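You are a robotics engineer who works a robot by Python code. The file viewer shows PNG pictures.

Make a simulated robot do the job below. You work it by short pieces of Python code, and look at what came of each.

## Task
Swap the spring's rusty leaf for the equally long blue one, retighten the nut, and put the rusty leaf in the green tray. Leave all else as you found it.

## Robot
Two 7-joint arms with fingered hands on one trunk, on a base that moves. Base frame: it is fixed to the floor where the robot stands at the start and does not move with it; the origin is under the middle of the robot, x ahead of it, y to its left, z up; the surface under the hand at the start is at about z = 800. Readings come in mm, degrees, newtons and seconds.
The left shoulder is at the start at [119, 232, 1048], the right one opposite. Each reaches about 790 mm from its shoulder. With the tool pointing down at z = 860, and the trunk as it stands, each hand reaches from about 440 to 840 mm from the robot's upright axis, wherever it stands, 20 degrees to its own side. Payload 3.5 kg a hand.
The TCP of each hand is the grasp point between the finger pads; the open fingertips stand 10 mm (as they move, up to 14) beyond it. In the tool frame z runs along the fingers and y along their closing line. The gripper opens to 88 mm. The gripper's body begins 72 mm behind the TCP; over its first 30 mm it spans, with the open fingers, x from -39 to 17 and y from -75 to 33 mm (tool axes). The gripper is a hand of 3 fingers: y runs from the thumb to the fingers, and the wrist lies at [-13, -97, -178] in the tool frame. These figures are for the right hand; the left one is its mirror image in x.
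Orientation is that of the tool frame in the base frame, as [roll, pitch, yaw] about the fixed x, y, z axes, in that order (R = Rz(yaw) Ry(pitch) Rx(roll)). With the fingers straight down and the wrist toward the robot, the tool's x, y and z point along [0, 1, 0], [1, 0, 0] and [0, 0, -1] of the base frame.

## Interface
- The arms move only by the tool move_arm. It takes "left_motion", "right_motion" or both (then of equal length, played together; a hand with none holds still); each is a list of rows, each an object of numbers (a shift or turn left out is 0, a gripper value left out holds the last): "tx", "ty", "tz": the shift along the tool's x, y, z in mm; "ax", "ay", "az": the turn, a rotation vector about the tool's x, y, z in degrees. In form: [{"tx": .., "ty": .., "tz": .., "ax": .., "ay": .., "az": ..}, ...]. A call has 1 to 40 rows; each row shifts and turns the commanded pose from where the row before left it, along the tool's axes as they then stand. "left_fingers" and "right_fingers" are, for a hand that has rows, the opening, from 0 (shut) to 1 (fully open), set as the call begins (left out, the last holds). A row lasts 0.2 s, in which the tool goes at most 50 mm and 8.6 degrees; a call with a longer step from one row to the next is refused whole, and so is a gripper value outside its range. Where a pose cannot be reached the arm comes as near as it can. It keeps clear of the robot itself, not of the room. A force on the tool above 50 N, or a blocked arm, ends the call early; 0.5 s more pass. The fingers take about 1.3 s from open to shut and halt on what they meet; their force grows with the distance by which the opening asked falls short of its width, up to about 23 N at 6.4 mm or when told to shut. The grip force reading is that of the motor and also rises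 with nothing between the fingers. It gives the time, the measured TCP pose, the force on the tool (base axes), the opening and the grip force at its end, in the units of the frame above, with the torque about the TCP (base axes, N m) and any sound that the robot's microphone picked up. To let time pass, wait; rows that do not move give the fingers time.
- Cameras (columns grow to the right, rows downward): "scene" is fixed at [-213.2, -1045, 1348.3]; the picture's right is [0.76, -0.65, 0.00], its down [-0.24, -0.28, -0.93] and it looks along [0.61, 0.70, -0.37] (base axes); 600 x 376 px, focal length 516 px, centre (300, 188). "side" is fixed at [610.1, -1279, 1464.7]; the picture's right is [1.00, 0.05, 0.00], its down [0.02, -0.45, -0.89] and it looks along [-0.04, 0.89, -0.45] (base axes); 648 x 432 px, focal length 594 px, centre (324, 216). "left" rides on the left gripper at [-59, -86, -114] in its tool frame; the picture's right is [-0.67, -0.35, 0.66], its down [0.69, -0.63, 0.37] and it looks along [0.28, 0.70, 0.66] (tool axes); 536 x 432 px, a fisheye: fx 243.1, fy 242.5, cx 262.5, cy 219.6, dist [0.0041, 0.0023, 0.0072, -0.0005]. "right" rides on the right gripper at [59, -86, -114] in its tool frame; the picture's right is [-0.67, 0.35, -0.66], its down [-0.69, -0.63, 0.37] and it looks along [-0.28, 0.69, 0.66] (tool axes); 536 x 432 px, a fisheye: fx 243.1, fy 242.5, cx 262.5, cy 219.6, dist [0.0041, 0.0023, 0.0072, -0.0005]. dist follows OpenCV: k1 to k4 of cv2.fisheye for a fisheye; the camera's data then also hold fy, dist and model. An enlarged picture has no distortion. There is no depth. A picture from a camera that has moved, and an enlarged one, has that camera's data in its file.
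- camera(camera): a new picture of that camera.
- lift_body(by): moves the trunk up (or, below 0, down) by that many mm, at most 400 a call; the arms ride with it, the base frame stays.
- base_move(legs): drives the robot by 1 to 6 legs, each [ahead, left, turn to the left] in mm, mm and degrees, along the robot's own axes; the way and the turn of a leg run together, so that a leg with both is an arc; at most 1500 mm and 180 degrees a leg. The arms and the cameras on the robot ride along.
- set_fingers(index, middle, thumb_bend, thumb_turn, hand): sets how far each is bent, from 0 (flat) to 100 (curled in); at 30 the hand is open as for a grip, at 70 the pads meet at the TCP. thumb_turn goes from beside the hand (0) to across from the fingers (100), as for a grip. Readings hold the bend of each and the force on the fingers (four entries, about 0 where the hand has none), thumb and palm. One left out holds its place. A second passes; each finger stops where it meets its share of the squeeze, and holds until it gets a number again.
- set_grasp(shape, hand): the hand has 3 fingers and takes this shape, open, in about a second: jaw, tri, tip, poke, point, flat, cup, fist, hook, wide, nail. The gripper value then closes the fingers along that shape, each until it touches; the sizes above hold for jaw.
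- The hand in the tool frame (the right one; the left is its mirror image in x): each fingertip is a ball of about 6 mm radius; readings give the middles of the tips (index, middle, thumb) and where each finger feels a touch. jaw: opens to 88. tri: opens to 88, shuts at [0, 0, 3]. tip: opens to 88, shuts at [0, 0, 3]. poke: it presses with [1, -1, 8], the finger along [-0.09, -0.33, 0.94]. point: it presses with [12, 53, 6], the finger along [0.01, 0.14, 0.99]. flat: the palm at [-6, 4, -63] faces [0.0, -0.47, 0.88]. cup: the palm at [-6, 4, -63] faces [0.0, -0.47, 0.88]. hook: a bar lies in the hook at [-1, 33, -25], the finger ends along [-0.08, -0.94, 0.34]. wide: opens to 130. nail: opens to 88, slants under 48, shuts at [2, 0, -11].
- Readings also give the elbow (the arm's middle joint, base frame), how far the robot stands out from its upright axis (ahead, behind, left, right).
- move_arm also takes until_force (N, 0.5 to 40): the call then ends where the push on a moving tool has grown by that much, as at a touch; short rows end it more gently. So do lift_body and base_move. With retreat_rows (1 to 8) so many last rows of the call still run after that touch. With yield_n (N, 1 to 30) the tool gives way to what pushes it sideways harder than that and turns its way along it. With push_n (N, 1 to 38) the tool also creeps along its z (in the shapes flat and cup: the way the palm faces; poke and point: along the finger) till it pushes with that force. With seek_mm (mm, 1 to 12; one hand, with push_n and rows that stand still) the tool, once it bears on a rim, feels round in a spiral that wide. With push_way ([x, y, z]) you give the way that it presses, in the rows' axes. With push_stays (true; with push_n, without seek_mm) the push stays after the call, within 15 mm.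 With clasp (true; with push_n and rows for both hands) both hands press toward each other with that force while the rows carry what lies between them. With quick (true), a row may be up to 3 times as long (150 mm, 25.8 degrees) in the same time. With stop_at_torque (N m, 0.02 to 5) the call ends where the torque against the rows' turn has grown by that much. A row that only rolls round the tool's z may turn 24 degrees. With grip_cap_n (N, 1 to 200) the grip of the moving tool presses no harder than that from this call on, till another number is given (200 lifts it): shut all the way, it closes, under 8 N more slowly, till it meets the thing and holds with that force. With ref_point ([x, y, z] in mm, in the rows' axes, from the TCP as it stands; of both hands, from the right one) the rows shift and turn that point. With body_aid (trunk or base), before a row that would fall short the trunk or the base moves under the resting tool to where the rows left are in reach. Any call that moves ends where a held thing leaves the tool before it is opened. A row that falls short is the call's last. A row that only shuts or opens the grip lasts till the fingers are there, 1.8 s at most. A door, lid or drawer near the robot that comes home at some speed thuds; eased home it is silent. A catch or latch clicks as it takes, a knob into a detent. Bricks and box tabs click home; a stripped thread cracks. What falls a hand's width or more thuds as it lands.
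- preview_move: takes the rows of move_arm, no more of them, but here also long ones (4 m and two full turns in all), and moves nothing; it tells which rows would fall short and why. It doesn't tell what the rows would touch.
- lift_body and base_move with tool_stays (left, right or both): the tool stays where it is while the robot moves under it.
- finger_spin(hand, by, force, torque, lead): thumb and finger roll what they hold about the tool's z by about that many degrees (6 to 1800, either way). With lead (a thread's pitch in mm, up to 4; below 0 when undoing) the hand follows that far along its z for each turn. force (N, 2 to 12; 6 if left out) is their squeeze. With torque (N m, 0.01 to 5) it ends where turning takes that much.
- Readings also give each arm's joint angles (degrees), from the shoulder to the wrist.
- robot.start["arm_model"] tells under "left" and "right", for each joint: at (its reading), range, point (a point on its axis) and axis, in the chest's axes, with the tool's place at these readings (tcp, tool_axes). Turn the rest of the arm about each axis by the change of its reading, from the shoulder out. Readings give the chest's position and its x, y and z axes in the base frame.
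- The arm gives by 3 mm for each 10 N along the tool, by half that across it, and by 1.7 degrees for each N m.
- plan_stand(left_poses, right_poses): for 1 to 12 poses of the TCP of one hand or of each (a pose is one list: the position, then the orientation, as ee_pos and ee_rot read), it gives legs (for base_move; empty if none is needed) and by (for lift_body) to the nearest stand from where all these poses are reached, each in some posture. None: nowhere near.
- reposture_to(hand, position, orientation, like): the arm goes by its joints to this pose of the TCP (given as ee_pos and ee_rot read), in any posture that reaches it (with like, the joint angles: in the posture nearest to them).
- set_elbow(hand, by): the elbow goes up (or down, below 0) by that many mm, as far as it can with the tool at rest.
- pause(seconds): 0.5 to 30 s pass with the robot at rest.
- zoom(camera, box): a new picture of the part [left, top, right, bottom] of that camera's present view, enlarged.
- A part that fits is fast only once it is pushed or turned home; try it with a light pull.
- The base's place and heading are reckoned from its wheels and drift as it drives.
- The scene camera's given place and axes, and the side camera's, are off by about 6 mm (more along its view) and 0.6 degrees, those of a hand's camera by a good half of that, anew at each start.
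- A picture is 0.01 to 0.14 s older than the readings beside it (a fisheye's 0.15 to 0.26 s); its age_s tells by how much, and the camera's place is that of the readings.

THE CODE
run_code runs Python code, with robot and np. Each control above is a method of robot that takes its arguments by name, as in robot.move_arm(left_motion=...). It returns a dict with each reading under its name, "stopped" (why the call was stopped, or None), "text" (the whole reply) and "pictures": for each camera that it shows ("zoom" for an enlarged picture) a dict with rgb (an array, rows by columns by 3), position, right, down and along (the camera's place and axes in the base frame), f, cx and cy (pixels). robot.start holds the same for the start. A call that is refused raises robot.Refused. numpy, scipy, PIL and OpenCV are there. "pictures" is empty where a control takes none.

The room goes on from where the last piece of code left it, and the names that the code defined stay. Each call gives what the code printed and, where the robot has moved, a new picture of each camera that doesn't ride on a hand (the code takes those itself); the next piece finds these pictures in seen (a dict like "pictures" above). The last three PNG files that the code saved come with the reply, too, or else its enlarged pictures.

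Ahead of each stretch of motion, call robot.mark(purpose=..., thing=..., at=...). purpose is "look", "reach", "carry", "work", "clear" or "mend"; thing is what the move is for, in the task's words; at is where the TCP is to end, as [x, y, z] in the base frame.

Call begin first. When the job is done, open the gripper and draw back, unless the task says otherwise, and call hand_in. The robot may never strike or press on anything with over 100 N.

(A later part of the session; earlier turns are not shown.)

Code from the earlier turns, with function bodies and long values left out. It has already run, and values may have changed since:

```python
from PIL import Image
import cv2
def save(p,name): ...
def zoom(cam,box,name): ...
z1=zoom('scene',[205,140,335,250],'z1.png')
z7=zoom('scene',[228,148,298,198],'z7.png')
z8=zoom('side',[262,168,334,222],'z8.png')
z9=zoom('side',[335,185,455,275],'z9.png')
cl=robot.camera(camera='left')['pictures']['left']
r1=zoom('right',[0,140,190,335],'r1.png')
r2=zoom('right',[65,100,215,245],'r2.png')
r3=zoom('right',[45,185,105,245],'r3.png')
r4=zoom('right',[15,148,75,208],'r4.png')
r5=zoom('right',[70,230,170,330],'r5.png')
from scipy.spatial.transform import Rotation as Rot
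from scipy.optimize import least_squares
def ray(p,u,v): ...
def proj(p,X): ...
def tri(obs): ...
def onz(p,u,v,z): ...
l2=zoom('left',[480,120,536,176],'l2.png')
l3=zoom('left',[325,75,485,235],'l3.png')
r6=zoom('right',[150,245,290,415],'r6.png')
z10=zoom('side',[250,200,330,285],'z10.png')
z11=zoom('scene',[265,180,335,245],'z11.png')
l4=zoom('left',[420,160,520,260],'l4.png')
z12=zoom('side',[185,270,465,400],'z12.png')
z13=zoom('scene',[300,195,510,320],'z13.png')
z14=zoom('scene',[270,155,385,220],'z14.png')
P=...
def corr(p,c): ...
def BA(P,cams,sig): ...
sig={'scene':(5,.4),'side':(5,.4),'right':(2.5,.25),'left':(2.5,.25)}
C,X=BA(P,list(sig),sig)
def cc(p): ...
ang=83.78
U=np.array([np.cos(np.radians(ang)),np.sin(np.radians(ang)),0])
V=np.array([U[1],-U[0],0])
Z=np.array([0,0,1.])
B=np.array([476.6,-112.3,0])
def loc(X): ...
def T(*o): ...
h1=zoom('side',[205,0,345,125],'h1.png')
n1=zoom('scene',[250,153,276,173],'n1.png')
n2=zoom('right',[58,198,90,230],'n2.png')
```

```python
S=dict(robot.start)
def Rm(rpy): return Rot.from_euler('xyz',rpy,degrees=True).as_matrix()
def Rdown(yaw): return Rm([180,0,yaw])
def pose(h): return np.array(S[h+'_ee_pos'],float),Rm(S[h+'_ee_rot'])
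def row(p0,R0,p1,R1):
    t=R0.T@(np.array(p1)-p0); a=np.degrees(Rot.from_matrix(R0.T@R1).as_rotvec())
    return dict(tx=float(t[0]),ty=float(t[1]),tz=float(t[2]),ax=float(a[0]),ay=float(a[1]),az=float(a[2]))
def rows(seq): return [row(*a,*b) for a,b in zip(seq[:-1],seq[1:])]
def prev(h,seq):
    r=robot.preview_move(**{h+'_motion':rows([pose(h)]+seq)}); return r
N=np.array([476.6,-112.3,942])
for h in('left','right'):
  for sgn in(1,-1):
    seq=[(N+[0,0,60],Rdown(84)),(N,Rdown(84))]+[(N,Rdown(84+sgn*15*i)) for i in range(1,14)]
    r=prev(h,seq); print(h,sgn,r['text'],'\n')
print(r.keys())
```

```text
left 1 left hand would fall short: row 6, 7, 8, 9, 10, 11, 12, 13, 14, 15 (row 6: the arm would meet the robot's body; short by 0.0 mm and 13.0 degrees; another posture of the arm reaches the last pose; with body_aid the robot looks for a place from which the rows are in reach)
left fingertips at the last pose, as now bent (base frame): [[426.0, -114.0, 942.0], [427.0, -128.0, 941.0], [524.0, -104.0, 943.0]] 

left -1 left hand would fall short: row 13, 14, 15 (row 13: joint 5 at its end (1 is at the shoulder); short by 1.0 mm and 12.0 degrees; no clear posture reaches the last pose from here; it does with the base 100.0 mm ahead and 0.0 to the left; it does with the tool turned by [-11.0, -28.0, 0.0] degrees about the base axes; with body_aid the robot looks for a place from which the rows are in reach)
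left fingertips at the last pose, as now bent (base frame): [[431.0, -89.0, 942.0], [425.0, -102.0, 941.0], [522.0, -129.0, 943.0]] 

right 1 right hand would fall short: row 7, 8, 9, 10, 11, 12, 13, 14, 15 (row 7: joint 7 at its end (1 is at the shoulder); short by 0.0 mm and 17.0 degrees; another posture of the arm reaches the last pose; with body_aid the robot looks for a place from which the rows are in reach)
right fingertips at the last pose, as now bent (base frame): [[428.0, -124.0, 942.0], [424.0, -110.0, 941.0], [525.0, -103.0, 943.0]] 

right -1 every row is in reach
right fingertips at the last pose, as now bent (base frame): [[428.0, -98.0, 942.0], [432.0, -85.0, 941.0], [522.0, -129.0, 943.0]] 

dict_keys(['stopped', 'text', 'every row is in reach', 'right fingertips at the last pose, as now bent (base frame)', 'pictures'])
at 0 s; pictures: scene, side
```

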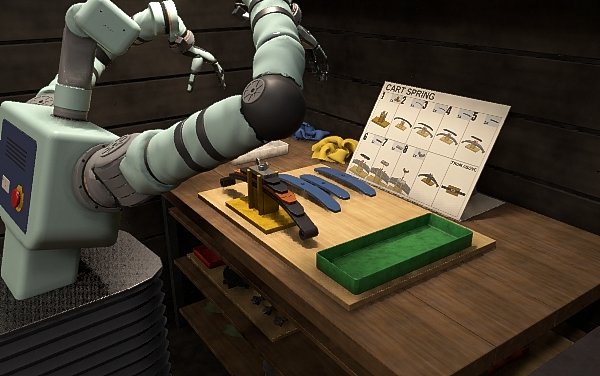

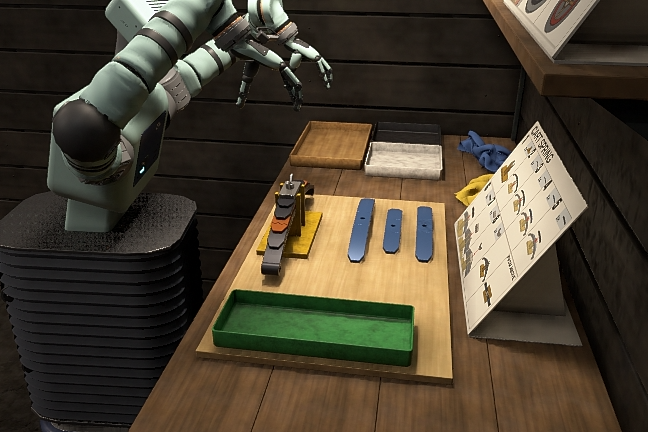

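```python
n1['cam']='scene'; n2['cam']='right'
def onplane(p,u,v,P0,n):
    o,d=ray(p,u,v); return o+d*((P0-o)@n)/(d@n)
print('wing +u near face',[loc(onplane(cc(n1),u,v,B-2.5*V,V)).round(1).tolist() for u,v in [(222,131),(199,106),(187,124),(190,178),(224,237),(246,209)]])
print('wing +u near face',[loc(onplane(cc(n2),u,v,B-2.5*V,V)).round(1).tolist() for u,v in [(171,162),(126,113),(97,101),(103,138),(199,245),(219,238)]])
print('wing -u near face',[loc(onplane(cc(n2),u,v,B-2.5*V,V)).round(1).tolist() for u,v in [(326,334),(367,342),(411,377),(436,409),(430,428),(340,373)]])
from scipy.spatial.transform import Slerp
def ease(s): return s*s*(3-2*s)
def path(way,vmax=35,amax=7.5,smooth=True,nmin=2,blend=0):
    """way: list of (p,R); resampled by one eased clock, corners rounded by blend mm"""
    ps=np.array([w[0] for w in way],float); Rs=Rot.from_matrix(np.array([w[1] for w in way]))
    cost=[max(np.linalg.norm(ps[i+1]-ps[i])/vmax,np.degrees((Rs[i].inv()*Rs[i+1]).magnitude())/amax,1e-6) for i in range(len(ps)-1)]
    cum=np.r_[0,np.cumsum(cost)]; tot=cum[-1]; sl=Slerp(cum,Rs)
    if smooth:
        ramp=min(3.,tot); n=max(nmin,int(np.ceil(tot+ramp)))
        t=(np.arange(n)+.5); w=np.minimum(1,np.minimum(t,n-t)/max(ramp,1e-6)); s=np.cumsum(w)/w.sum()*tot
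    else:
        n=max(nmin,int(np.ceil(tot))); s=np.arange(1,n+1)/n*tot
    s=np.minimum(s,tot)
    def pos(x): return np.array([np.interp(x,cum,ps[:,k]) for k in range(3)])
    out=[]
    for x in s:
        b=min(blend/vmax,x,tot-x)
        p=np.mean([pos(x+e) for e in np.linspace(-b,b,9)],axis=0) if b>0 else pos(x)
        out.append((p,sl(x).as_matrix()))
    return out
CMD={h:pose(h) for h in('left','right')}
def show(r,h):
    print('t',r['time'],'stopped:',r['stopped'])
    for k in('ee_pos','ee_rot','wrist_force','torque','width','gripper_force','finger forces','fingertips','joint angles'):
        print('  ',h,k,r.get(h+'_'+k))
def forkpose(yaw,z,xc=4.5,c=None):
    R=Rdown(yaw); c=B if c is None else c
    return (np.array([c[0],c[1],z])-R[:,0]*xc,R)
seq=[((np.array([490,20,1050.])),Rdown(15)),forkpose(-60,985),forkpose(-60,947)]+[forkpose(y,947) for y in range(-45,130,15)]
print(prev('left',seq)['text'])
Tr=np.array([555,-463.5,0.])
def W(u,v,z): return B+u*U+v*V+z*Z
for ty in(-6.2,173.8):
  seq=[(W(0,0,980),Rdown(83.8)),(W(0,0,913),Rdown(83.8)),(W(0,0,980),Rdown(83.8)),(W(-170,105,980),Rdown(83.8)),(W(-170,105,826),Rdown(83.8)),(W(-170,105,980),Rdown(83.8)),(W(0,0,980),Rdown(83.8)),(Tr+[0,0,960],Rdown(ty)),(Tr+[0,0,836],Rdown(ty)),(Tr+[0,0,930],Rdown(ty)),(np.array([775.6,-90,900]),Rdown(83.8)),(np.array([775.6,-90,833]),Rdown(83.8))]
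  print(ty,prev('right',seq)['text'])
for k in('trayNL','trayNR','trayFL','trayFR','hole1','hole2','hole3','b1R_n','b2R_n','b3R_n','baseNR','baseFL','boardFL'): print(k,loc(X[k]))
```

```text
wing +u near face [[14.4, -2.5, 953.2], [20.9, -2.5, 955.3], [24.8, -2.5, 951.4], [24.5, -2.5, 943.0], [14.9, -2.5, 936.4], [8.0, -2.5, 942.8]]
wing +u near face [[13.9, -2.5, 955.3], [20.4, -2.5, 957.9], [24.9, -2.5, 953.4], [24.8, -2.5, 943.1], [10.4, -2.5, 936.1], [7.1, -2.5, 944.7]]
wing -u near face [[-9.6, -2.5, 944.9], [-15.7, -2.5, 954.6], [-22.5, -2.5, 956.2], [-26.6, -2.5, 953.1], [-26.2, -2.5, 944.9], [-12.0, -2.5, 935.7]]
every row is in reach
left fingertips at the last pose, as now bent (base frame): [[523.0, -95.0, 947.0], [517.0, -83.0, 946.0], [434.0, -140.0, 948.0]]
-6.2 every row is in reach
right fingertips at the last pose, as now bent (base frame): [[824.0, -89.0, 833.0], [823.0, -103.0, 832.0], [725.0, -84.0, 834.0]]
173.8 right hand would fall short: row 8, 9, 10, 11 (row 8: joint 7 at its end (1 is at the shoulder); short by 223.0 mm and 56.0 degrees; another posture of the arm reaches the last pose; with body_aid the robot looks for a place from which the rows are in reach)
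right fingertips at the last pose, as now bent (base frame): [[824.0, -89.0, 833.0], [823.0, -103.0, 832.0], [725.0, -84.0, 834.0]]
trayNL [-280.9  -46.2  849.7]
trayNR [-400.2  -47.4  850. ]
trayFL [-281.7  277.8  850.6]
trayFR [-399.2  278.9  849.9]
hole1 [ 55.2 155.3 842. ]
hole2 [ 54.9 225.2 828.8]
hole3 [ 54.8 295.1 834.7]
b1R_n [-96.7 146.4 821.5]
b2R_n [-49.2 216.1 821.6]
b3R_n [-72.8 286.  821.6]
baseNR [-99.7 -54.  826.8]
baseFL [ 98.3  54.6 826.7]
boardFL [224.2 344.7 813.4]
at 0 s; pictures: scene, side
```

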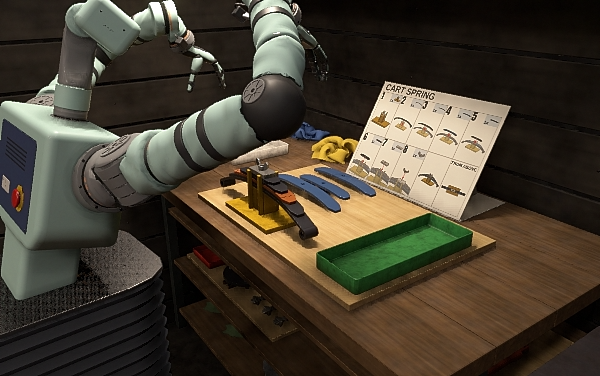

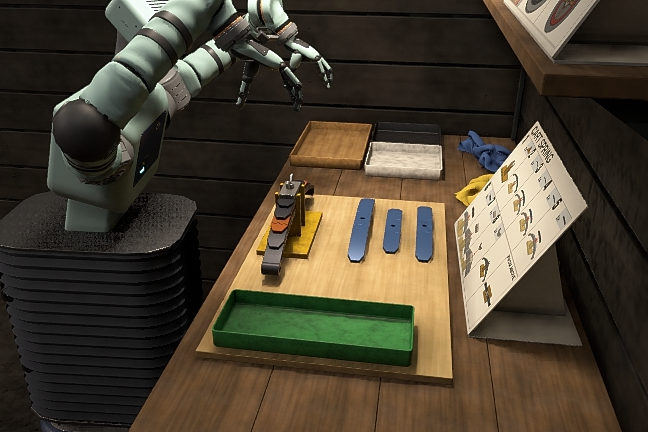

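```python
def upd(r):
    S.update({k:v for k,v in r.items() if k not in('pictures',)}); return r
def go(h,seq,fingers=None,start=None,**kw):
    a={h+'_motion':rows([start or pose(h)]+seq)}
    if fingers is not None: a[h+'_fingers']=fingers
    return upd(robot.move_arm(**a,**kw))
tgt=forkpose(-61,976)
robot.mark(purpose='reach',thing='the wing nut',at=tgt[0].tolist())
seq=path([pose('left'),(np.array([481,-80,1015.]),Rdown(-40)),tgt],vmax=35,amax=8.2,blend=25)
print(len(seq))
r=go('left',seq,fingers=27/88); show(r,'left'); print(tgt[0]); print(r['text'])
a1=zoom('scene',[228,128,298,198],'a1.png'); a1['cam']='scene'
a2=zoom('side',[256,148,334,212],'a2.png'); a2['cam']='side'
a3=robot.camera(camera='left')['pictures']['left']; save(a3,'a3.png'); a3['cam']='left'
```

```text
22
t 5.5 stopped: None
   left ee_pos [472.0, -106.5, 977.5]
   left ee_rot [-179.9, 0.0, -61.0]
   left wrist_force [0.6, 0.4, -0.4]
   left torque [0.0, 0.03, 0.0]
   left width 28.4
   left gripper_force 0.1
   left finger forces [0.1, 0.1, 0.1, 0.0, 0.0, 0.0]
   left fingertips [[-4.9, 19.2, 2.7], [9.2, 19.1, 3.1], [0.8, -20.2, 1.6]]
   left joint angles [107.8, 11.8, -43.8, 56.6, 162.7, -137.7, -21.7]
[ 474.4 -108.4  976. ]
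time: 5.5
left_ee_pos: [472.0, -106.5, 977.5]
left_ee_rot: [-179.9, 0.0, -61.0]
left_wrist_force: [0.6, 0.4, -0.4]
left_torque: [0.0, 0.03, 0.0]
left_width: 28.4
left_gripper_force: 0.1
left_shape: jaw
left_bend: [58.0, 58.0, 56.0, 100.0]
left_finger forces: [0.1, 0.1, 0.1, 0.0, 0.0, 0.0]
left_fingertips: [[-4.9, 19.2, 2.7], [9.2, 19.1, 3.1], [0.8, -20.2, 1.6]]
left_joint angles: [107.8, 11.8, -43.8, 56.6, 162.7, -137.7, -21.7]
left_elbow: [414.2, 154.2, 1053.8]
right_ee_pos: [466.3, -272.7, 1163.8]
right_ee_rot: [-179.9, -0.1, 90.0]
right_wrist_force: [-0.5, 0.5, 0.0]
right_torque: [-0.04, -0.01, -0.02]
right_width: 87.5
right_gripper_force: 0.0
right_shape: jaw
right_bend: [30.0, 30.0, 30.0, 97.0]
right_finger forces: [0.0, 0.0, 0.0, 0.1, 0.0, 0.0]
right_fingertips: [[5.1, 49.2, 1.8], [-8.7, 50.2, 3.0], [0.0, -50.4, 1.3]]
right_joint angles: [132.4, 92.5, -64.1, 109.4, -121.9, 121.7, -172.6]
right_elbow: [226.9, -477.9, 1186.4]
left joints allow a turn about the tool's z of: [0.0, -200.0]
trunk travel left (down, up): [-123.0, 332.0]
robot x, y, heading: [4.6, 2.4, -0.3]
stands out: [622.0, 238.0, 306.0, 547.0]
chest position: [61.7, -1.8, 1035.7]
chest axes: [[0.9569, 0.0004, -0.2903], [0.0, 1.0, 0.0015], [0.2903, -0.0014, 0.9569]]
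at 6 s; pictures: scene, side, a1.png, a2.png, a3.png
```

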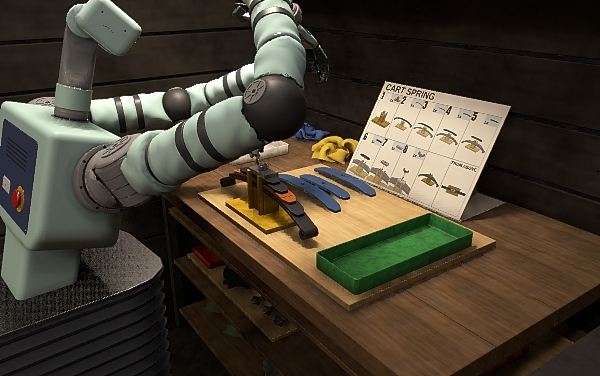

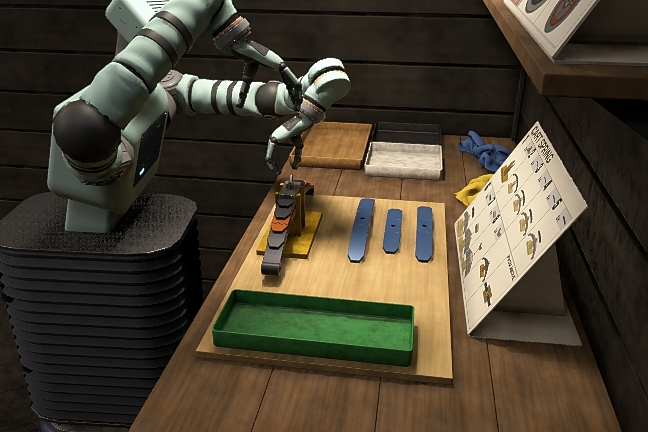

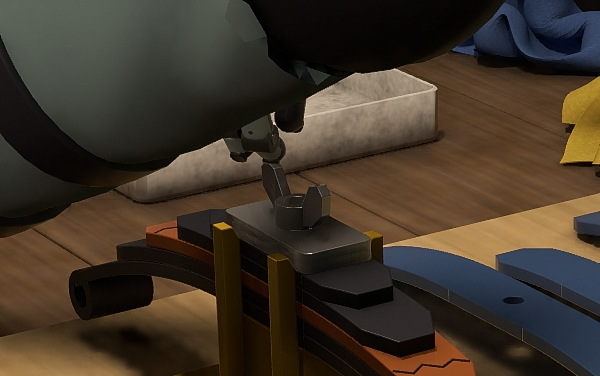

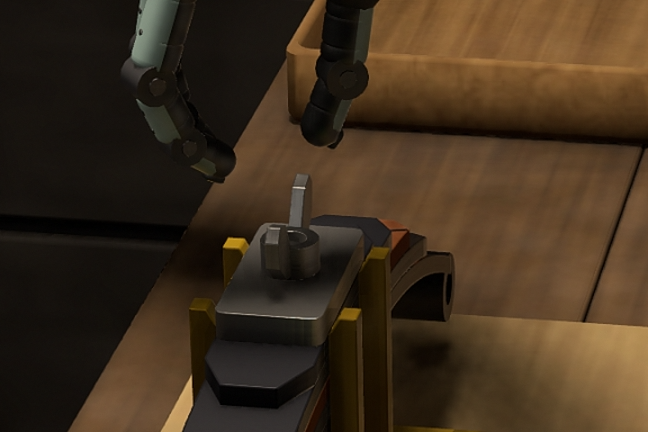

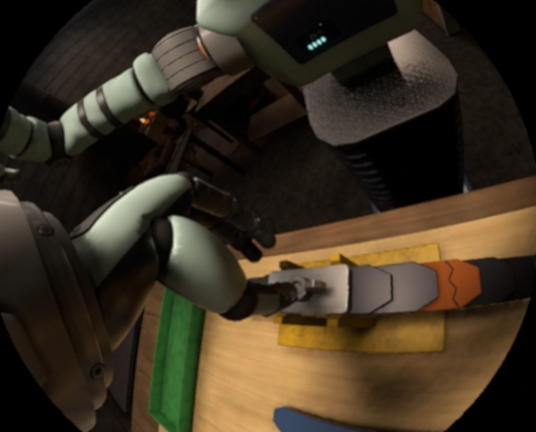

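```python
def tips(h):
    p,R=pose(h); return [p+R@np.array(t) for t in S[h+'_fingertips']]
def overlay(p,pts,name,rad=6,scale=2,c=True):
    q=cc(p) if c else p
    im=cv2.resize(np.clip(np.asarray(p['rgb']).astype(float)**0.7*255**0.3,0,255).astype(np.uint8),None,fx=scale,fy=scale,interpolation=cv2.INTER_CUBIC)
    for Xp in pts:
        uv=proj(q,Xp); rr=np.linalg.norm(proj(q,Xp+rad*q['right'])-uv)
        cv2.circle(im,tuple(int(round(x)) for x in (uv+.5)*scale-.5),max(1,int(rr*scale)),(255,0,0),1,cv2.LINE_AA)
    Image.fromarray(im).save(name)
tp=tips('left'); print([loc(t) for t in tp])
b1=zoom('side',[262,150,322,195],'b1.png'); b1['cam']='side'
b2=zoom('scene',[240,138,285,178],'b2.png'); b2['cam']='scene'
b3=zoom('left',[235,205,365,335],'b3.png'); b3['cam']='left'
overlay(b1,tp+[W(0,0,941.8)],'o1.png',scale=1.5); overlay(b2,tp+[W(0,0,941.8)],'o2.png',scale=1.5); overlay(b3,tp+[W(0,0,941.8)],'o3.png',c=False,scale=1.5)
```

```text
[array([ -1.8, -23.7, 974.8]), array([-13.3, -15.5, 974.4]), array([ 16.3,  11.8, 975.9])]
at 6 s; pictures: o1.png, o2.png, o3.png
```

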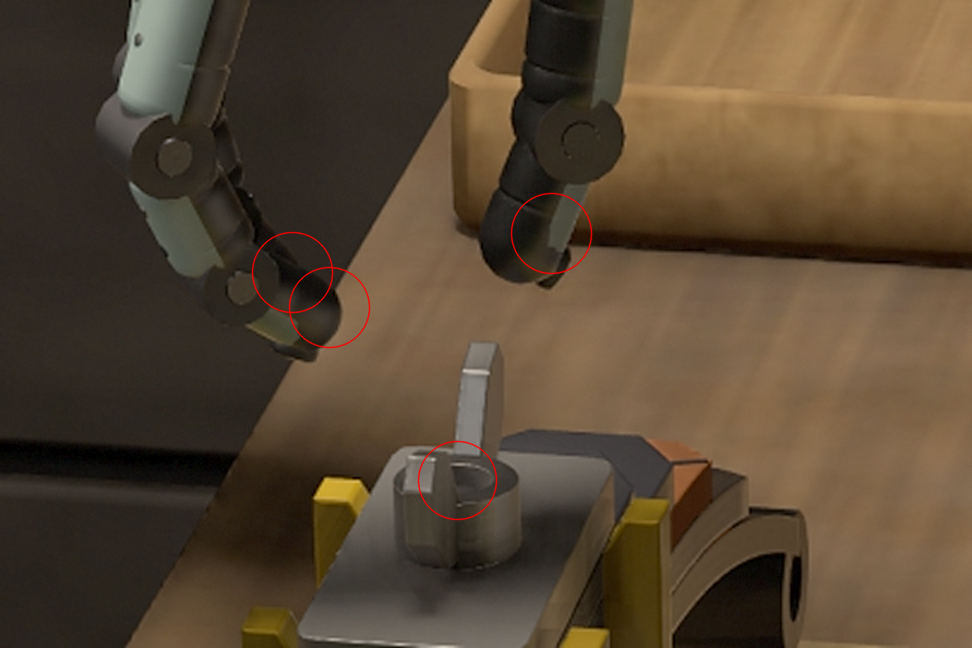

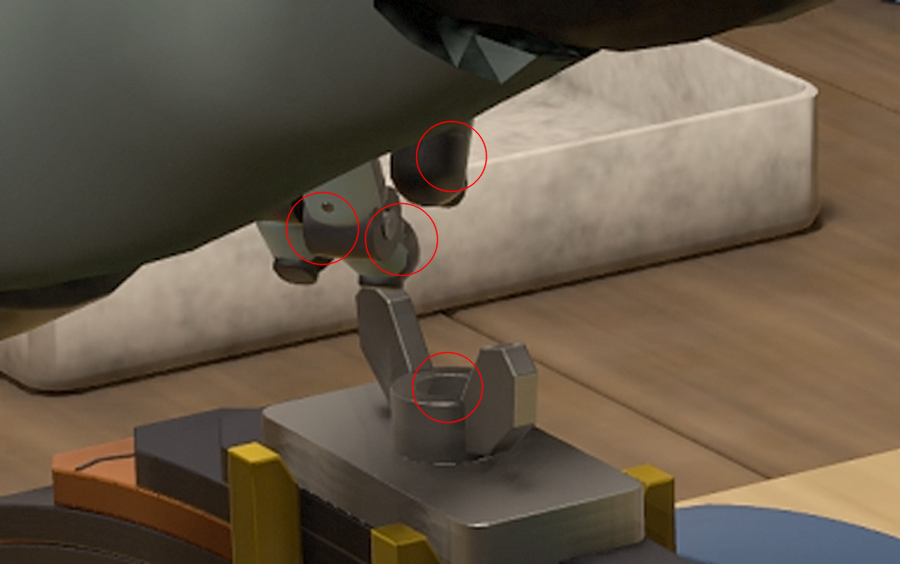

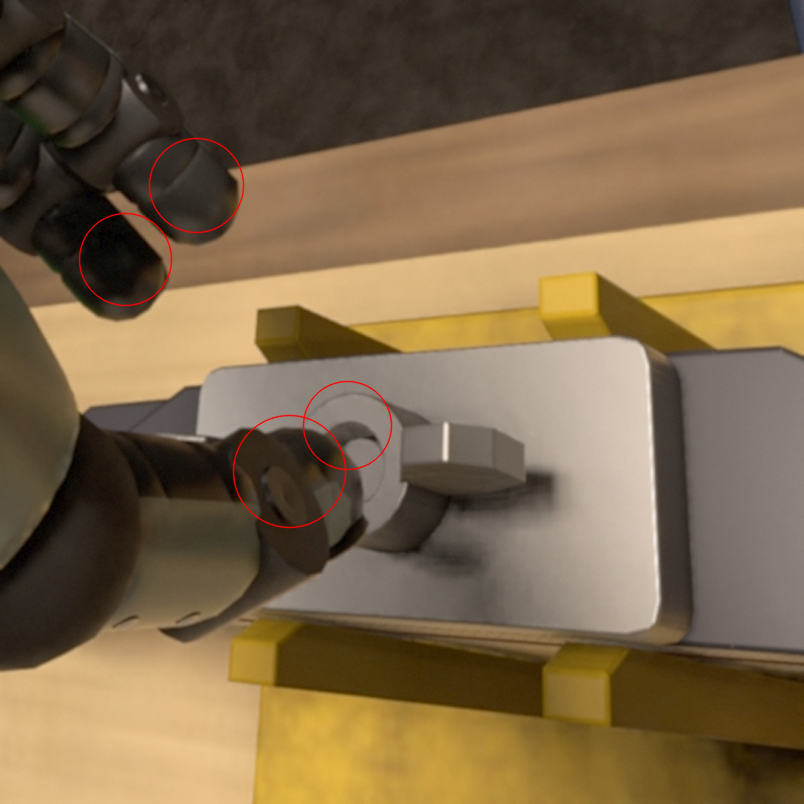

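```python
h1['cam']='side'
def corr(p,c):
    q=dict(p); M=np.array([p['right'],p['down'],p['along']],float).T
    M2=M@Rot.from_rotvec(np.radians(c[3:])).as_matrix()
    q['position']=np.array(p['position'])+M@c[:3]
    q['right'],q['down'],q['along']=M2.T
    return q
def tips0(h):
    s=robot.start;p=np.array(s[h+'_ee_pos']);R=Rm(s[h+'_ee_rot']);return [p+R@np.array(t) for t in s[h+'_fingertips']]
K=[(tp[2],b1,521/1.5,242/1.5,4),(tp[1],b1,302/1.5,313/1.5,5),(tp[2],b2,427/1.5,170/1.5,4),(tp[1],b2,385/1.5,252/1.5,5),
   (tp[0],b3,190/1.5,196/1.5,5),(tp[1],b3,118/1.5,272/1.5,5),(tp[2],b3,308/1.5,485/1.5,6),
   (tips0('right')[2],h1,204,362,3),(tips0('right')[1],h1,399,373,3)]
for k,(u,v) in dict(postNR=(279,321),postNL=(568,293),postFR=(254,660),postFL=(577,697)).items(): P[k].append((b3,u/1.5,v/1.5))
def BA(P,K,sig,C0=None,X0=None):
    cams=list(sig); keys=list(P); Xi=np.array([X0[k] if X0 and k in X0 else tri(P[k])[0] for k in keys])
    def res(x):
        Cc={c:x[6*i:6*i+6] for i,c in enumerate(cams)}; Xs=x[6*len(cams):].reshape(-1,3); r=[]; cache={}
        def g(p):
            if id(p) not in cache: cache[id(p)]=corr(p,Cc[p['cam']])
            return cache[id(p)]
        for k,Xk in zip(keys,Xs):
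            for p,u,v in P[k]:
                s=max(1.2,0.35*p['f']/np.linalg.norm(Xk-p['position']))
                r+=list((proj(g(p),Xk)-[u,v])/s)
        for Xk,p,u,v,s in K: r+=list((proj(g(p),Xk)-[u,v])/s)
        for c in cams: r+=list(Cc[c][:3]/sig[c][0])+list(Cc[c][3:]/sig[c][1])
        return np.array(r)
    s=least_squares(res,np.r_[np.zeros(6*len(cams)),Xi.ravel()],loss='soft_l1',max_nfev=25)
    return {c:s.x[6*i:6*i+6] for i,c in enumerate(cams)},dict(zip(keys,s.x[6*len(cams):].reshape(-1,3)))
C,X=BA(P,K,sig,X0=X)
for c in C: print(c,np.round(C[c],2).tolist())
for Xk,p,u,v,s in K: print(p['cam'],proj(cc(p),Xk)-[u,v])
for k in 'nut postNL postNR postFL postFR hole1 hole2 hole3 boardNR boardFR boardFL boardNL b3L_n b3R_n rustL_n rustR_n l4L_n l4R_n'.split(): print(k,X[k],[round(float(np.linalg.norm(proj(cc(p),X[k])-[u,v])),1) for p,u,v in P[k]])
print(np.mean([X[k] for k in('postNL','postNR','postFL','postFR')],axis=0))
```

```text
scene [-0.6, -4.19, 4.76, -0.32, 0.1, 0.36]
side [2.07, 2.86, 0.14, -0.29, -0.01, 0.18]
right [3.88, -3.53, 0.69, -0.07, -0.33, 0.15]
left [0.08, 1.43, 4.64, 0.5, -0.03, -0.35]
side [ 5.7 -3.4]
side [ 3.9 -0.9]
scene [ 7.  -4.4]
scene [ 1.7 -3.1]
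left [ 4.4 -5.7]
left [ 3.  -5.8]
left [-11.5  -1. ]
side [1.6 0.8]
side [2.8 0.8]
nut [ 479.6 -111.7  942.4] [0.5, 0.9, 2.3, 1.9]
postNL [458.1 -85.5 928.9] [0.3, 0.4, 1.0, 1.0, 3.8]
postNR [ 452.8 -133.1  928.8] [1.3, 1.3, 0.5, 2.3]
postFL [505.9 -90.8 928.7] [3.4, 0.3, 0.7, 0.4, 7.0]
postFR [ 500.5 -138.3  928.7] [2.2, 2.4, 0.6, 0.6, 4.9]
hole1 [639.5 -74.5 842.4] [0.5, 0.3, 0.3, 0.7]
hole2 [708.9 -82.6 829. ] [0.5, 0.5, 0.5, 0.7]
hole3 [778.3 -90.3 834.8] [1.1, 0.7, 0.1, 0.7]
boardNR [ 359.9 -516.3  815.4] [1.0, 0.9, 0.5]
boardFR [ 775.5 -562.3  815.3] [0.5, 0.6]
boardFL [846.2  72.3 813.3] [0.6, 0.3, 1.1]
boardNL [431.3 118.8 813. ] [1.0, 0.4, 1.1]
b3L_n [782.2  36.6 821.6] [0.4, 0.4, 0.4]
b3R_n [ 755.3 -216.1  821.6] [1.3, 0.4, 0.6, 0.9]
rustL_n [484.4  15.6 894.6] [0.1, 0.3, 0.6]
rustR_n [ 456.5 -239.1  895.2] [0.6, 0.9, 0.9]
l4L_n [481.2 -16.  909.2] [0.5, 0.5, 0.3]
l4R_n [ 459.9 -206.9  909.7] [1.0, 0.4, 0.9, 1.5]
[ 479.4 -111.9  928.8]
at 6 s; pictures: none, as the robot has not moved
```

```python
B=np.array([480.5,-112.6,0])
FC=np.array([5.0,-0.55,0])
def forkpose(yaw,z,fc=None):
    R=Rdown(yaw); fc=FC if fc is None else fc
    return (np.array([B[0],B[1],z])-R@fc,R)
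tgt=forkpose(-58,948.5)
robot.mark(purpose='reach',thing='the wing nut',at=tgt[0].tolist())
seq=path([pose('left'),forkpose(-58,966),tgt],vmax=6,amax=3,blend=4)
r=go('left',seq,until_force=4); show(r,'left'); print(tgt[0],[loc(t) for t in tips('left')])
b1=zoom('side',[262,160,322,205],'b1.png'); b1['cam']='side'
b2=zoom('scene',[240,143,285,183],'b2.png'); b2['cam']='scene'
b3=zoom('left',[235,205,365,335],'b3.png'); b3['cam']='left'
```

```text
t 7.6 stopped: None
   left ee_pos [478.4, -109.1, 949.3]
   left ee_rot [179.7, 0.0, -58.1]
   left wrist_force [-0.6, 0.1, 0.5]
   left torque [0.02, 0.02, 0.01]
   left width 28.4
   left gripper_force 0.2
   left finger forces [0.0, 0.0, 0.1, 0.1, 0.1, 0.0]
   left fingertips [[-4.9, 19.2, 2.7], [9.2, 19.1, 3.1], [0.8, -20.2, 1.6]]
   left joint angles [103.5, 11.1, -42.8, 58.2, 155.8, -133.9, -23.4]
[ 477.4 -108.7  948.5] [array([ -4.8, -20.6, 946.7]), array([-15.8, -11.8, 946.3]), array([ 15.1,  13.9, 947.6])]
at 8 s; pictures: scene, side, b1.png, b2.png, b3.png
```

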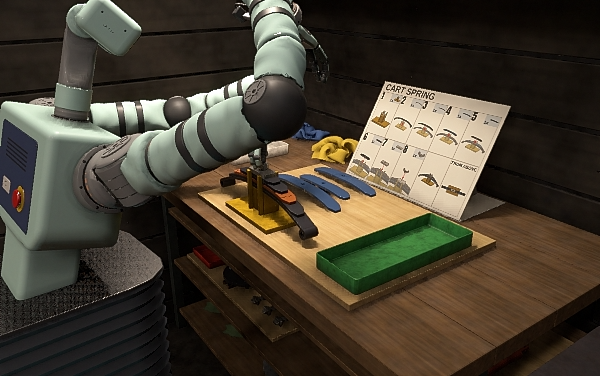

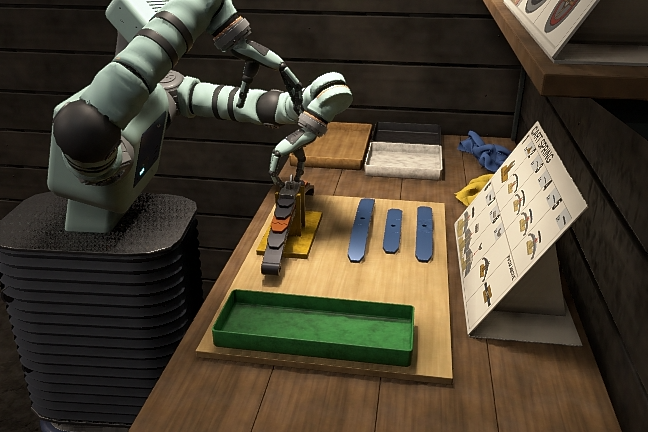

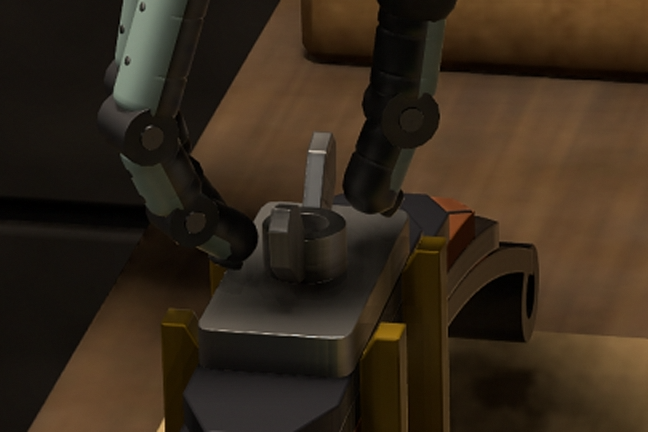

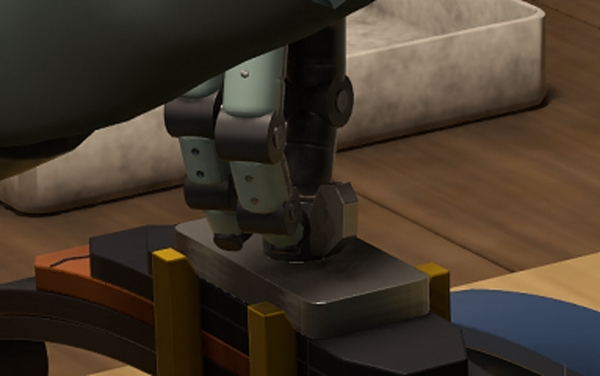

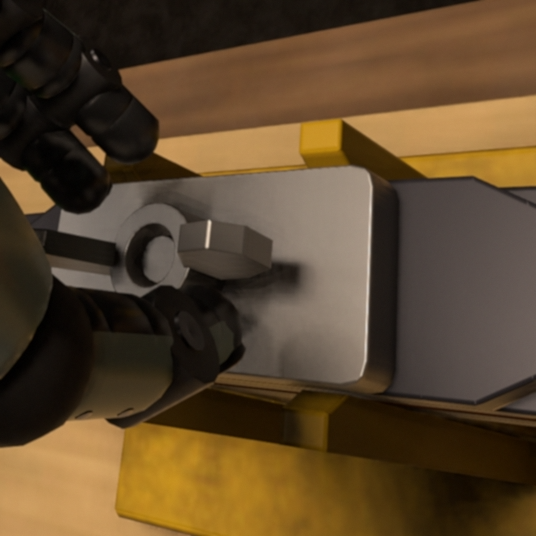

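```python
robot.mark(purpose='work',thing='the wing nut',at=forkpose(-20,948.5)[0].tolist())
last=pose('left'); yaw=-58
def turn_to(y1,z,step=3,**kw):
    global last,yaw
    n=max(1,int(np.ceil(abs(y1-yaw)/step)))
    seq=[forkpose(y,z) for y in np.linspace(yaw,y1,n+1)[1:]]
    r=go('left',seq,start=last,**kw); last=seq[-1]; yaw=y1
    F=np.array(r['left_wrist_force']); d=(pose('left')[0]-B)/1000
    print('cmd',y1,'yaw',r['left_ee_rot'][2],'F',F,'Tz',r['left_torque'][2],'Tz@bolt %.2f'%(r['left_torque'][2]+np.cross(d,F)[2]),'ff',r['left_finger forces'],'w',r['left_width'],r['stopped'])
    return r
for y in(-44,-39,-34,-29,-24):
    r=turn_to(y,948.5,stop_at_torque=0.7)
    if r['stopped'] or abs(r['left_torque'][2])>0.9 or np.linalg.norm(r['left_wrist_force'])>12: break
print(r['text'])
b1=zoom('side',[250,160,340,260],'b1.png'); b1['cam']='side'
b3=zoom('left',[235,205,365,335],'b3.png'); b3['cam']='left'
```

```text
cmd -44 yaw -44.2 F [ 1.3  0.8 -0.5] Tz -0.05 Tz@bolt -0.06 ff [0.1, 0.0, 0.0, 0.1, 0.7, 0.0] w 28.7 None
cmd -39 yaw -38.9 F [ 2.2 -0.9  0.4] Tz -0.05 Tz@bolt -0.05 ff [0.0, 0.2, 0.0, 0.0, 1.9, 0.0] w 28.1 None
cmd -34 yaw -33.7 F [ 1.7 -0.3  0.1] Tz -0.04 Tz@bolt -0.04 ff [0.1, 0.1, 0.1, 0.0, 2.3, 0.0] w 26.9 None
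cmd -29 yaw -29.1 F [ 2.6 -0.3 -0.5] Tz -0.01 Tz@bolt -0.02 ff [0.1, 0.1, 0.0, 0.0, 1.8, 0.0] w 25.9 None
cmd -24 yaw -24.1 F [1.5 0.1 1.5] Tz -0.03 Tz@bolt -0.03 ff [0.0, 0.2, 0.1, 0.0, 1.8, 0.0] w 27.3 None
time: 12.5
left_ee_pos: [474.6, -111.5, 947.9]
left_ee_rot: [180.0, 0.0, -24.1]
left_wrist_force: [1.5, 0.1, 1.5]
left_torque: [-0.01, -0.02, -0.03]
left_width: 27.3
left_gripper_force: 0.1
left_shape: jaw
left_bend: [58.0, 58.0, 58.0, 100.0]
left_finger forces: [0.0, 0.2, 0.1, 0.0, 1.8, 0.0]
left_fingertips: [[-4.9, 19.2, 2.7], [9.2, 19.1, 3.1], [0.1, -19.9, 2.9]]
left_touch: [-, -, [-2.8, -16.8, 3.2]]
left_joint angles: [94.6, 17.7, -39.1, 79.8, 129.3, -110.6, -0.1]
left_elbow: [416.5, 207.1, 995.5]
right_ee_pos: [466.5, -272.8, 1163.7]
right_ee_rot: [-179.8, -0.1, 90.0]
right_wrist_force: [-0.9, -0.2, 0.4]
right_torque: [-0.02, 0.0, 0.0]
right_width: 87.5
right_gripper_force: 0.1
right_shape: jaw
right_bend: [30.0, 30.0, 30.0, 97.0]
right_finger forces: [0.0, 0.0, 0.1, 0.1, 0.0, 0.0]
right_fingertips: [[5.1, 49.2, 1.8], [-8.7, 50.2, 3.0], [0.0, -50.4, 1.3]]
right_joint angles: [131.7, 92.6, -64.1, 109.8, -121.6, 121.0, -172.2]
right_elbow: [225.7, -480.1, 1188.7]
left joints allow a turn about the tool's z of: [40.0, -150.0]
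trunk travel left (down, up): [-123.0, 332.0]
robot x, y, heading: [4.6, 2.4, -0.3]
stands out: [584.0, 237.0, 300.0, 547.0]
chest position: [59.3, -1.2, 1037.3]
chest axes: [[0.9578, 0.0004, -0.2873], [0.0, 1.0, 0.0014], [0.2873, -0.0013, 0.9578]]
at 12 s; pictures: scene, side, b1.png, b3.png
```

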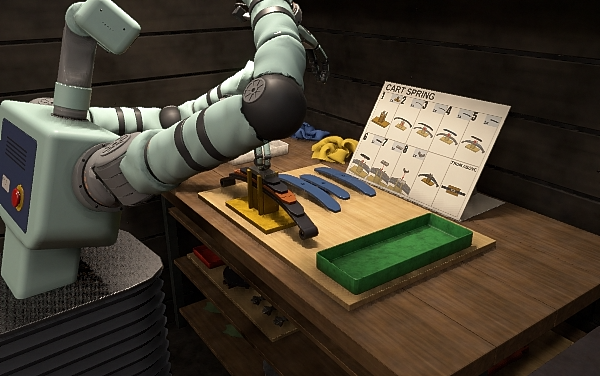

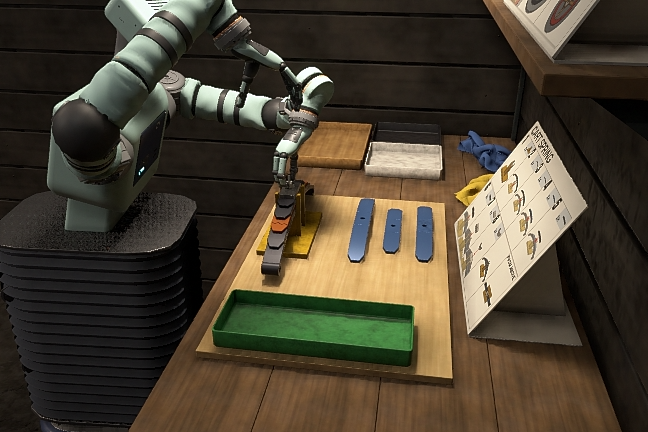

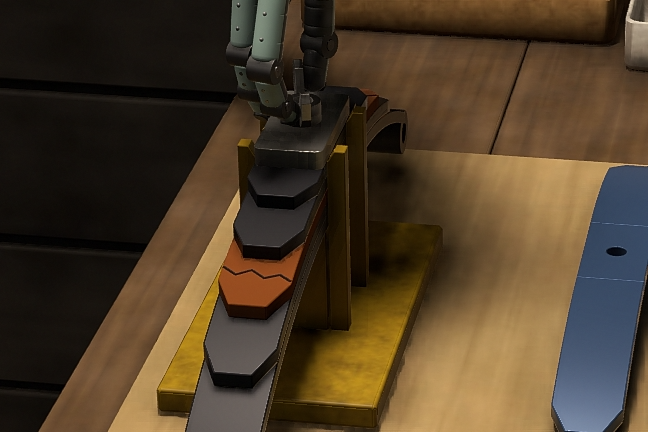

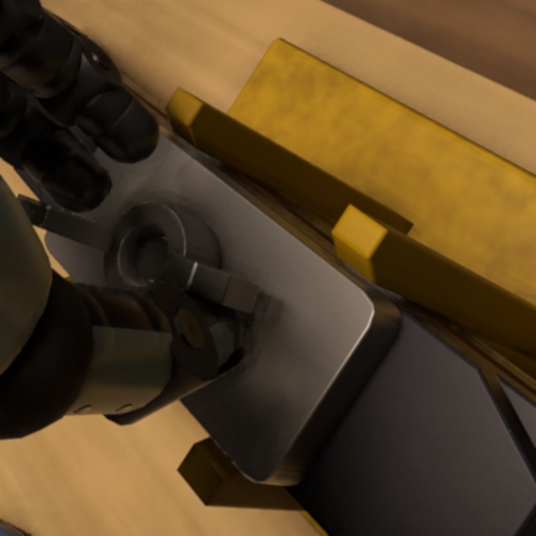

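```python
m0=zoom('scene',[247,148,279,176],'m0.png'); m0['cam']='scene'
robot.mark(purpose='work',thing='the wing nut',at=pose('left')[0].tolist())
r=upd(robot.set_fingers(index=25,middle=25,hand='left')); show(r,'left')
def thumb_polar():
    t=tips('left')[2]-B; return np.hypot(t[0],t[1]),np.degrees(np.arctan2(t[1],t[0])),t[2]
print(thumb_polar())
def circle(dth,z1,rad=20.5,step=20,TH=None,**kw):
    p,R=pose('left'); th=np.array(S['left_fingertips'][2]) if TH is None else TH
    t=p+R@th-B; r0=np.hypot(t[0],t[1]); a0=np.degrees(np.arctan2(t[1],t[0])); z0=t[2]
    n=int(np.ceil(abs(dth)/step+1.5)); tt=np.arange(n)+.5; w=np.minimum(1,np.minimum(tt,n-tt)/1.5); s=np.cumsum(w)/w.sum()
    seq=[]
    for i,x in enumerate(s):
        a=np.radians(a0+dth*x); rr=r0+(rad-r0)*min(1,(i+1)/3)
        if i==n-1: rr-=0.5
        seq.append((B+np.array([rr*np.cos(a),rr*np.sin(a),z0+(z1-z0)*x])-R@th,R))
    return go('left',seq,**kw)
r=circle(360,947.5); show(r,'left'); print(thumb_polar())
m1=zoom('scene',[247,148,279,176],'m1.png'); m1['cam']='scene'
b3=zoom('left',[235,205,365,335],'b3.png'); b3['cam']='left'
```

```text
t 13.7 stopped: None
   left ee_pos [474.1, -111.9, 948.1]
   left ee_rot [-179.9, 0.0, -24.1]
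   left wrist_force [2.0, -0.2, -0.8]
   left torque [-0.01, 0.0, -0.04]
   left width 54.8
   left gripper_force 0.8
   left finger forces [0.1, 0.0, 0.0, 0.0, 1.9, 0.1]
   left fingertips [[-5.5, 48.3, 2.1], [9.0, 56.9, 1.4], [-0.6, -21.5, 2.7]]
   left joint angles [94.7, 17.6, -39.2, 79.9, 129.3, -110.6, 0.0]
(np.float64(20.656720412895684), np.float64(84.90821326199432), np.float64(945.437528672201))
t 18.0 stopped: None
   left ee_pos [474.9, -111.3, 950.0]
   left ee_rot [-179.9, 0.0, -24.0]
   left wrist_force [1.7, -0.5, 0.5]
   left torque [0.02, -0.01, -0.04]
   left width 59.0
   left gripper_force 1.1
   left finger forces [0.1, 0.1, 0.0, 0.0, 2.2, 0.0]
   left fingertips [[-5.6, 54.7, 0.6], [9.0, 56.9, 1.4], [1.7, -18.3, 2.0]]
   left joint angles [95.1, 17.5, -38.7, 79.9, 129.5, -111.3, 0.7]
(np.float64(17.659537628556205), np.float64(78.90705105234304), np.float64(948.0319425552693))
at 18 s; pictures: scene, side, m0.png, m1.png, b3.png
```

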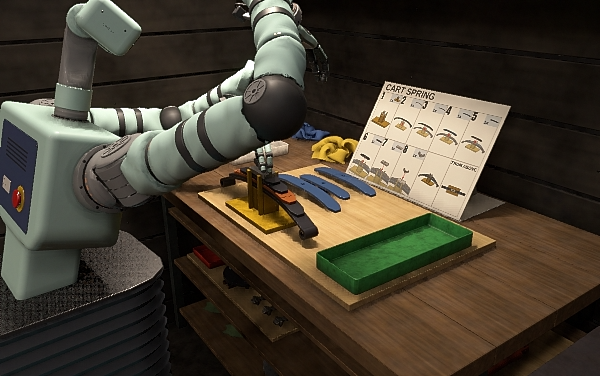

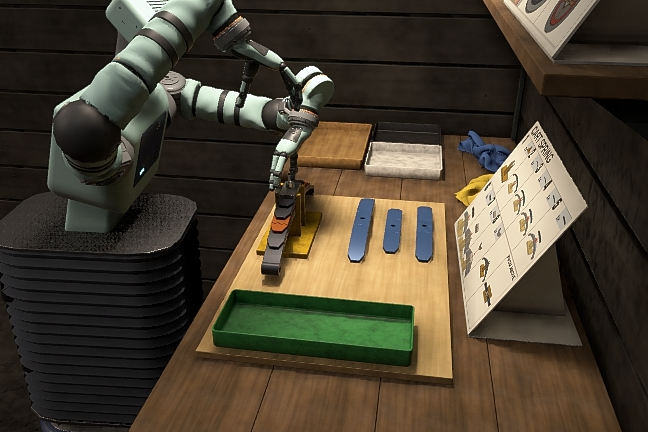

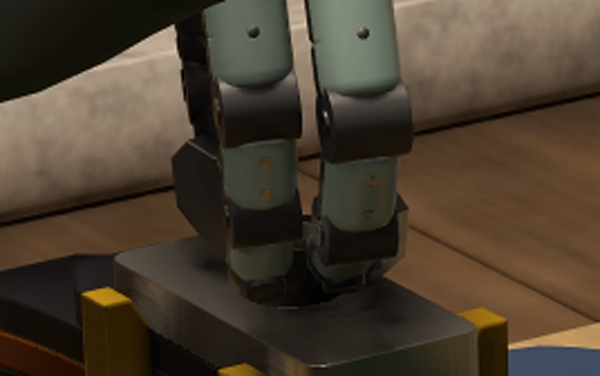

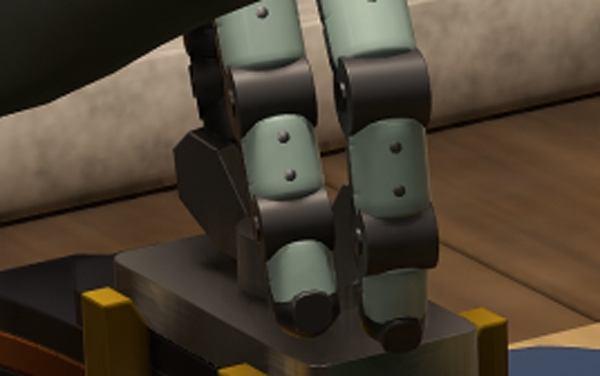

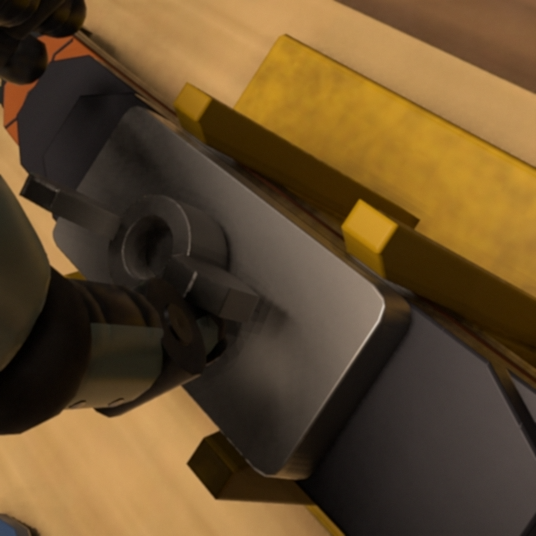

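```python
print(m1['f'],m1['f']/np.linalg.norm(B+Z*950-m1['position']))
im=np.hstack([np.asarray(m['rgb'])[110:270,150:270] for m in(m0,m1)])
im=np.clip((im/255.)**0.6*255,0,255).astype(np.uint8)
Image.fromarray(cv2.resize(im,None,fx=4,fy=4,interpolation=cv2.INTER_CUBIC)).save('cmp.png')
n3=zoom('right',[54,192,94,232],'n3.png'); n3['cam']='right'
s3=zoom('side',[276,168,308,196],'s3.png'); s3['cam']='side'
```

```text
6936.2 5.64603486737435
at 18 s; pictures: cmp.png, n3.png, s3.png
```

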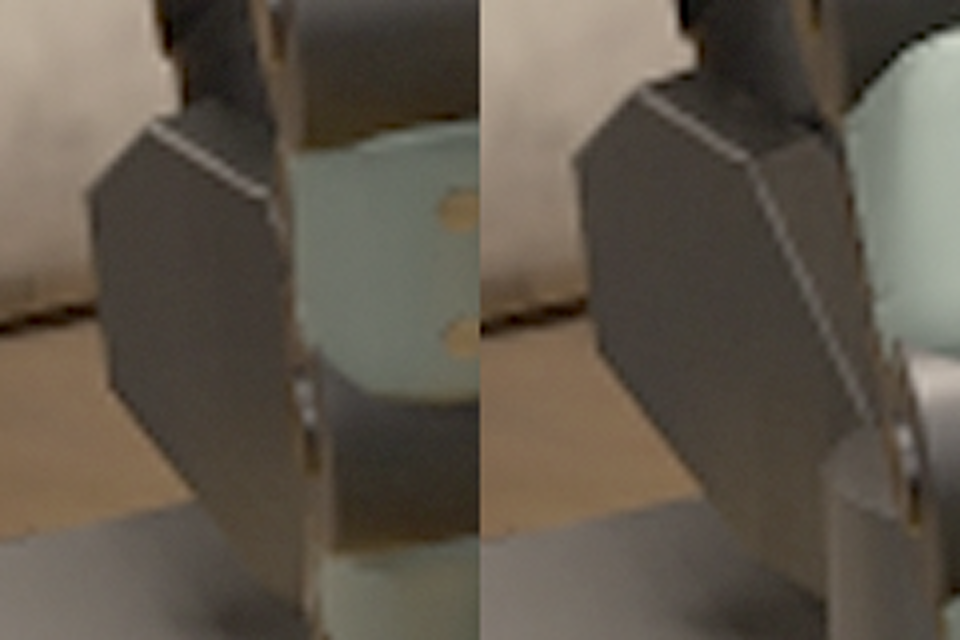

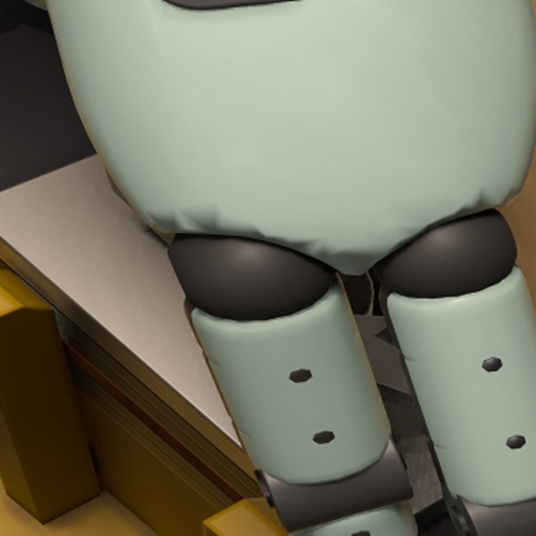

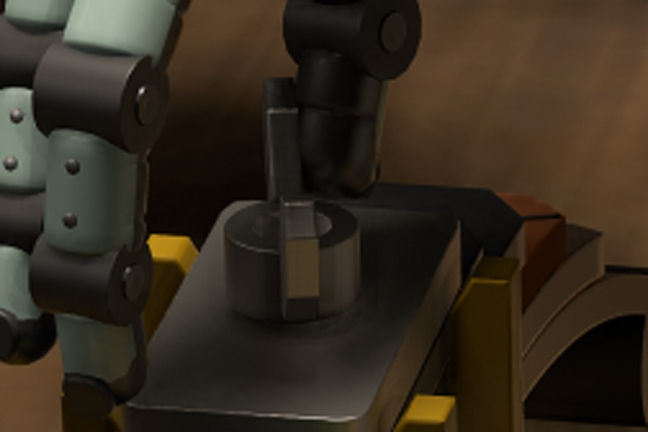

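```python
q=cc(n2); c0=onz(q,287.5,278.5,942.4)
for d in(2,2.5,3,3.5,4): print(d,proj(q,c0-d*Z))
THn=np.array([0.6,-20.0,2.3])
r=circle(540,949.3,rad=20.5,TH=THn); show(r,'left'); print(thumb_polar())
m2=zoom('scene',[247,148,279,176],'m2.png'); m2['cam']='scene'
s4=zoom('side',[276,168,308,196],'s4.png'); s4['cam']='side'
b4=zoom('left',[235,205,365,335],'b4.png'); b4['cam']='left'
```

```text
2 [287.2 284.5]
2.5 [287.2 286. ]
3 [287.2 287.4]
3.5 [287.2 288.9]
4 [287.2 290.3]
t 24.2 stopped: None
   left ee_pos [468.1, -151.3, 951.3]
   left ee_rot [-179.9, 0.0, -24.0]
   left wrist_force [-2.8, 2.7, 1.2]
   left torque [0.01, -0.01, 0.08]
   left width 58.1
   left gripper_force 1.2
   left finger forces [0.0, 0.0, 0.1, 0.0, 2.6, 0.0]
   left fingertips [[-5.6, 54.7, 0.6], [9.0, 56.9, 1.4], [-4.4, -18.4, 1.7]]
   left joint angles [98.1, 11.5, -39.5, 73.7, 126.0, -109.1, -0.4]
(np.float64(21.994808243718346), np.float64(-113.9668012074513), np.float64(949.6321166311799))
at 24 s; pictures: scene, side, m2.png, s4.png, b4.png
```

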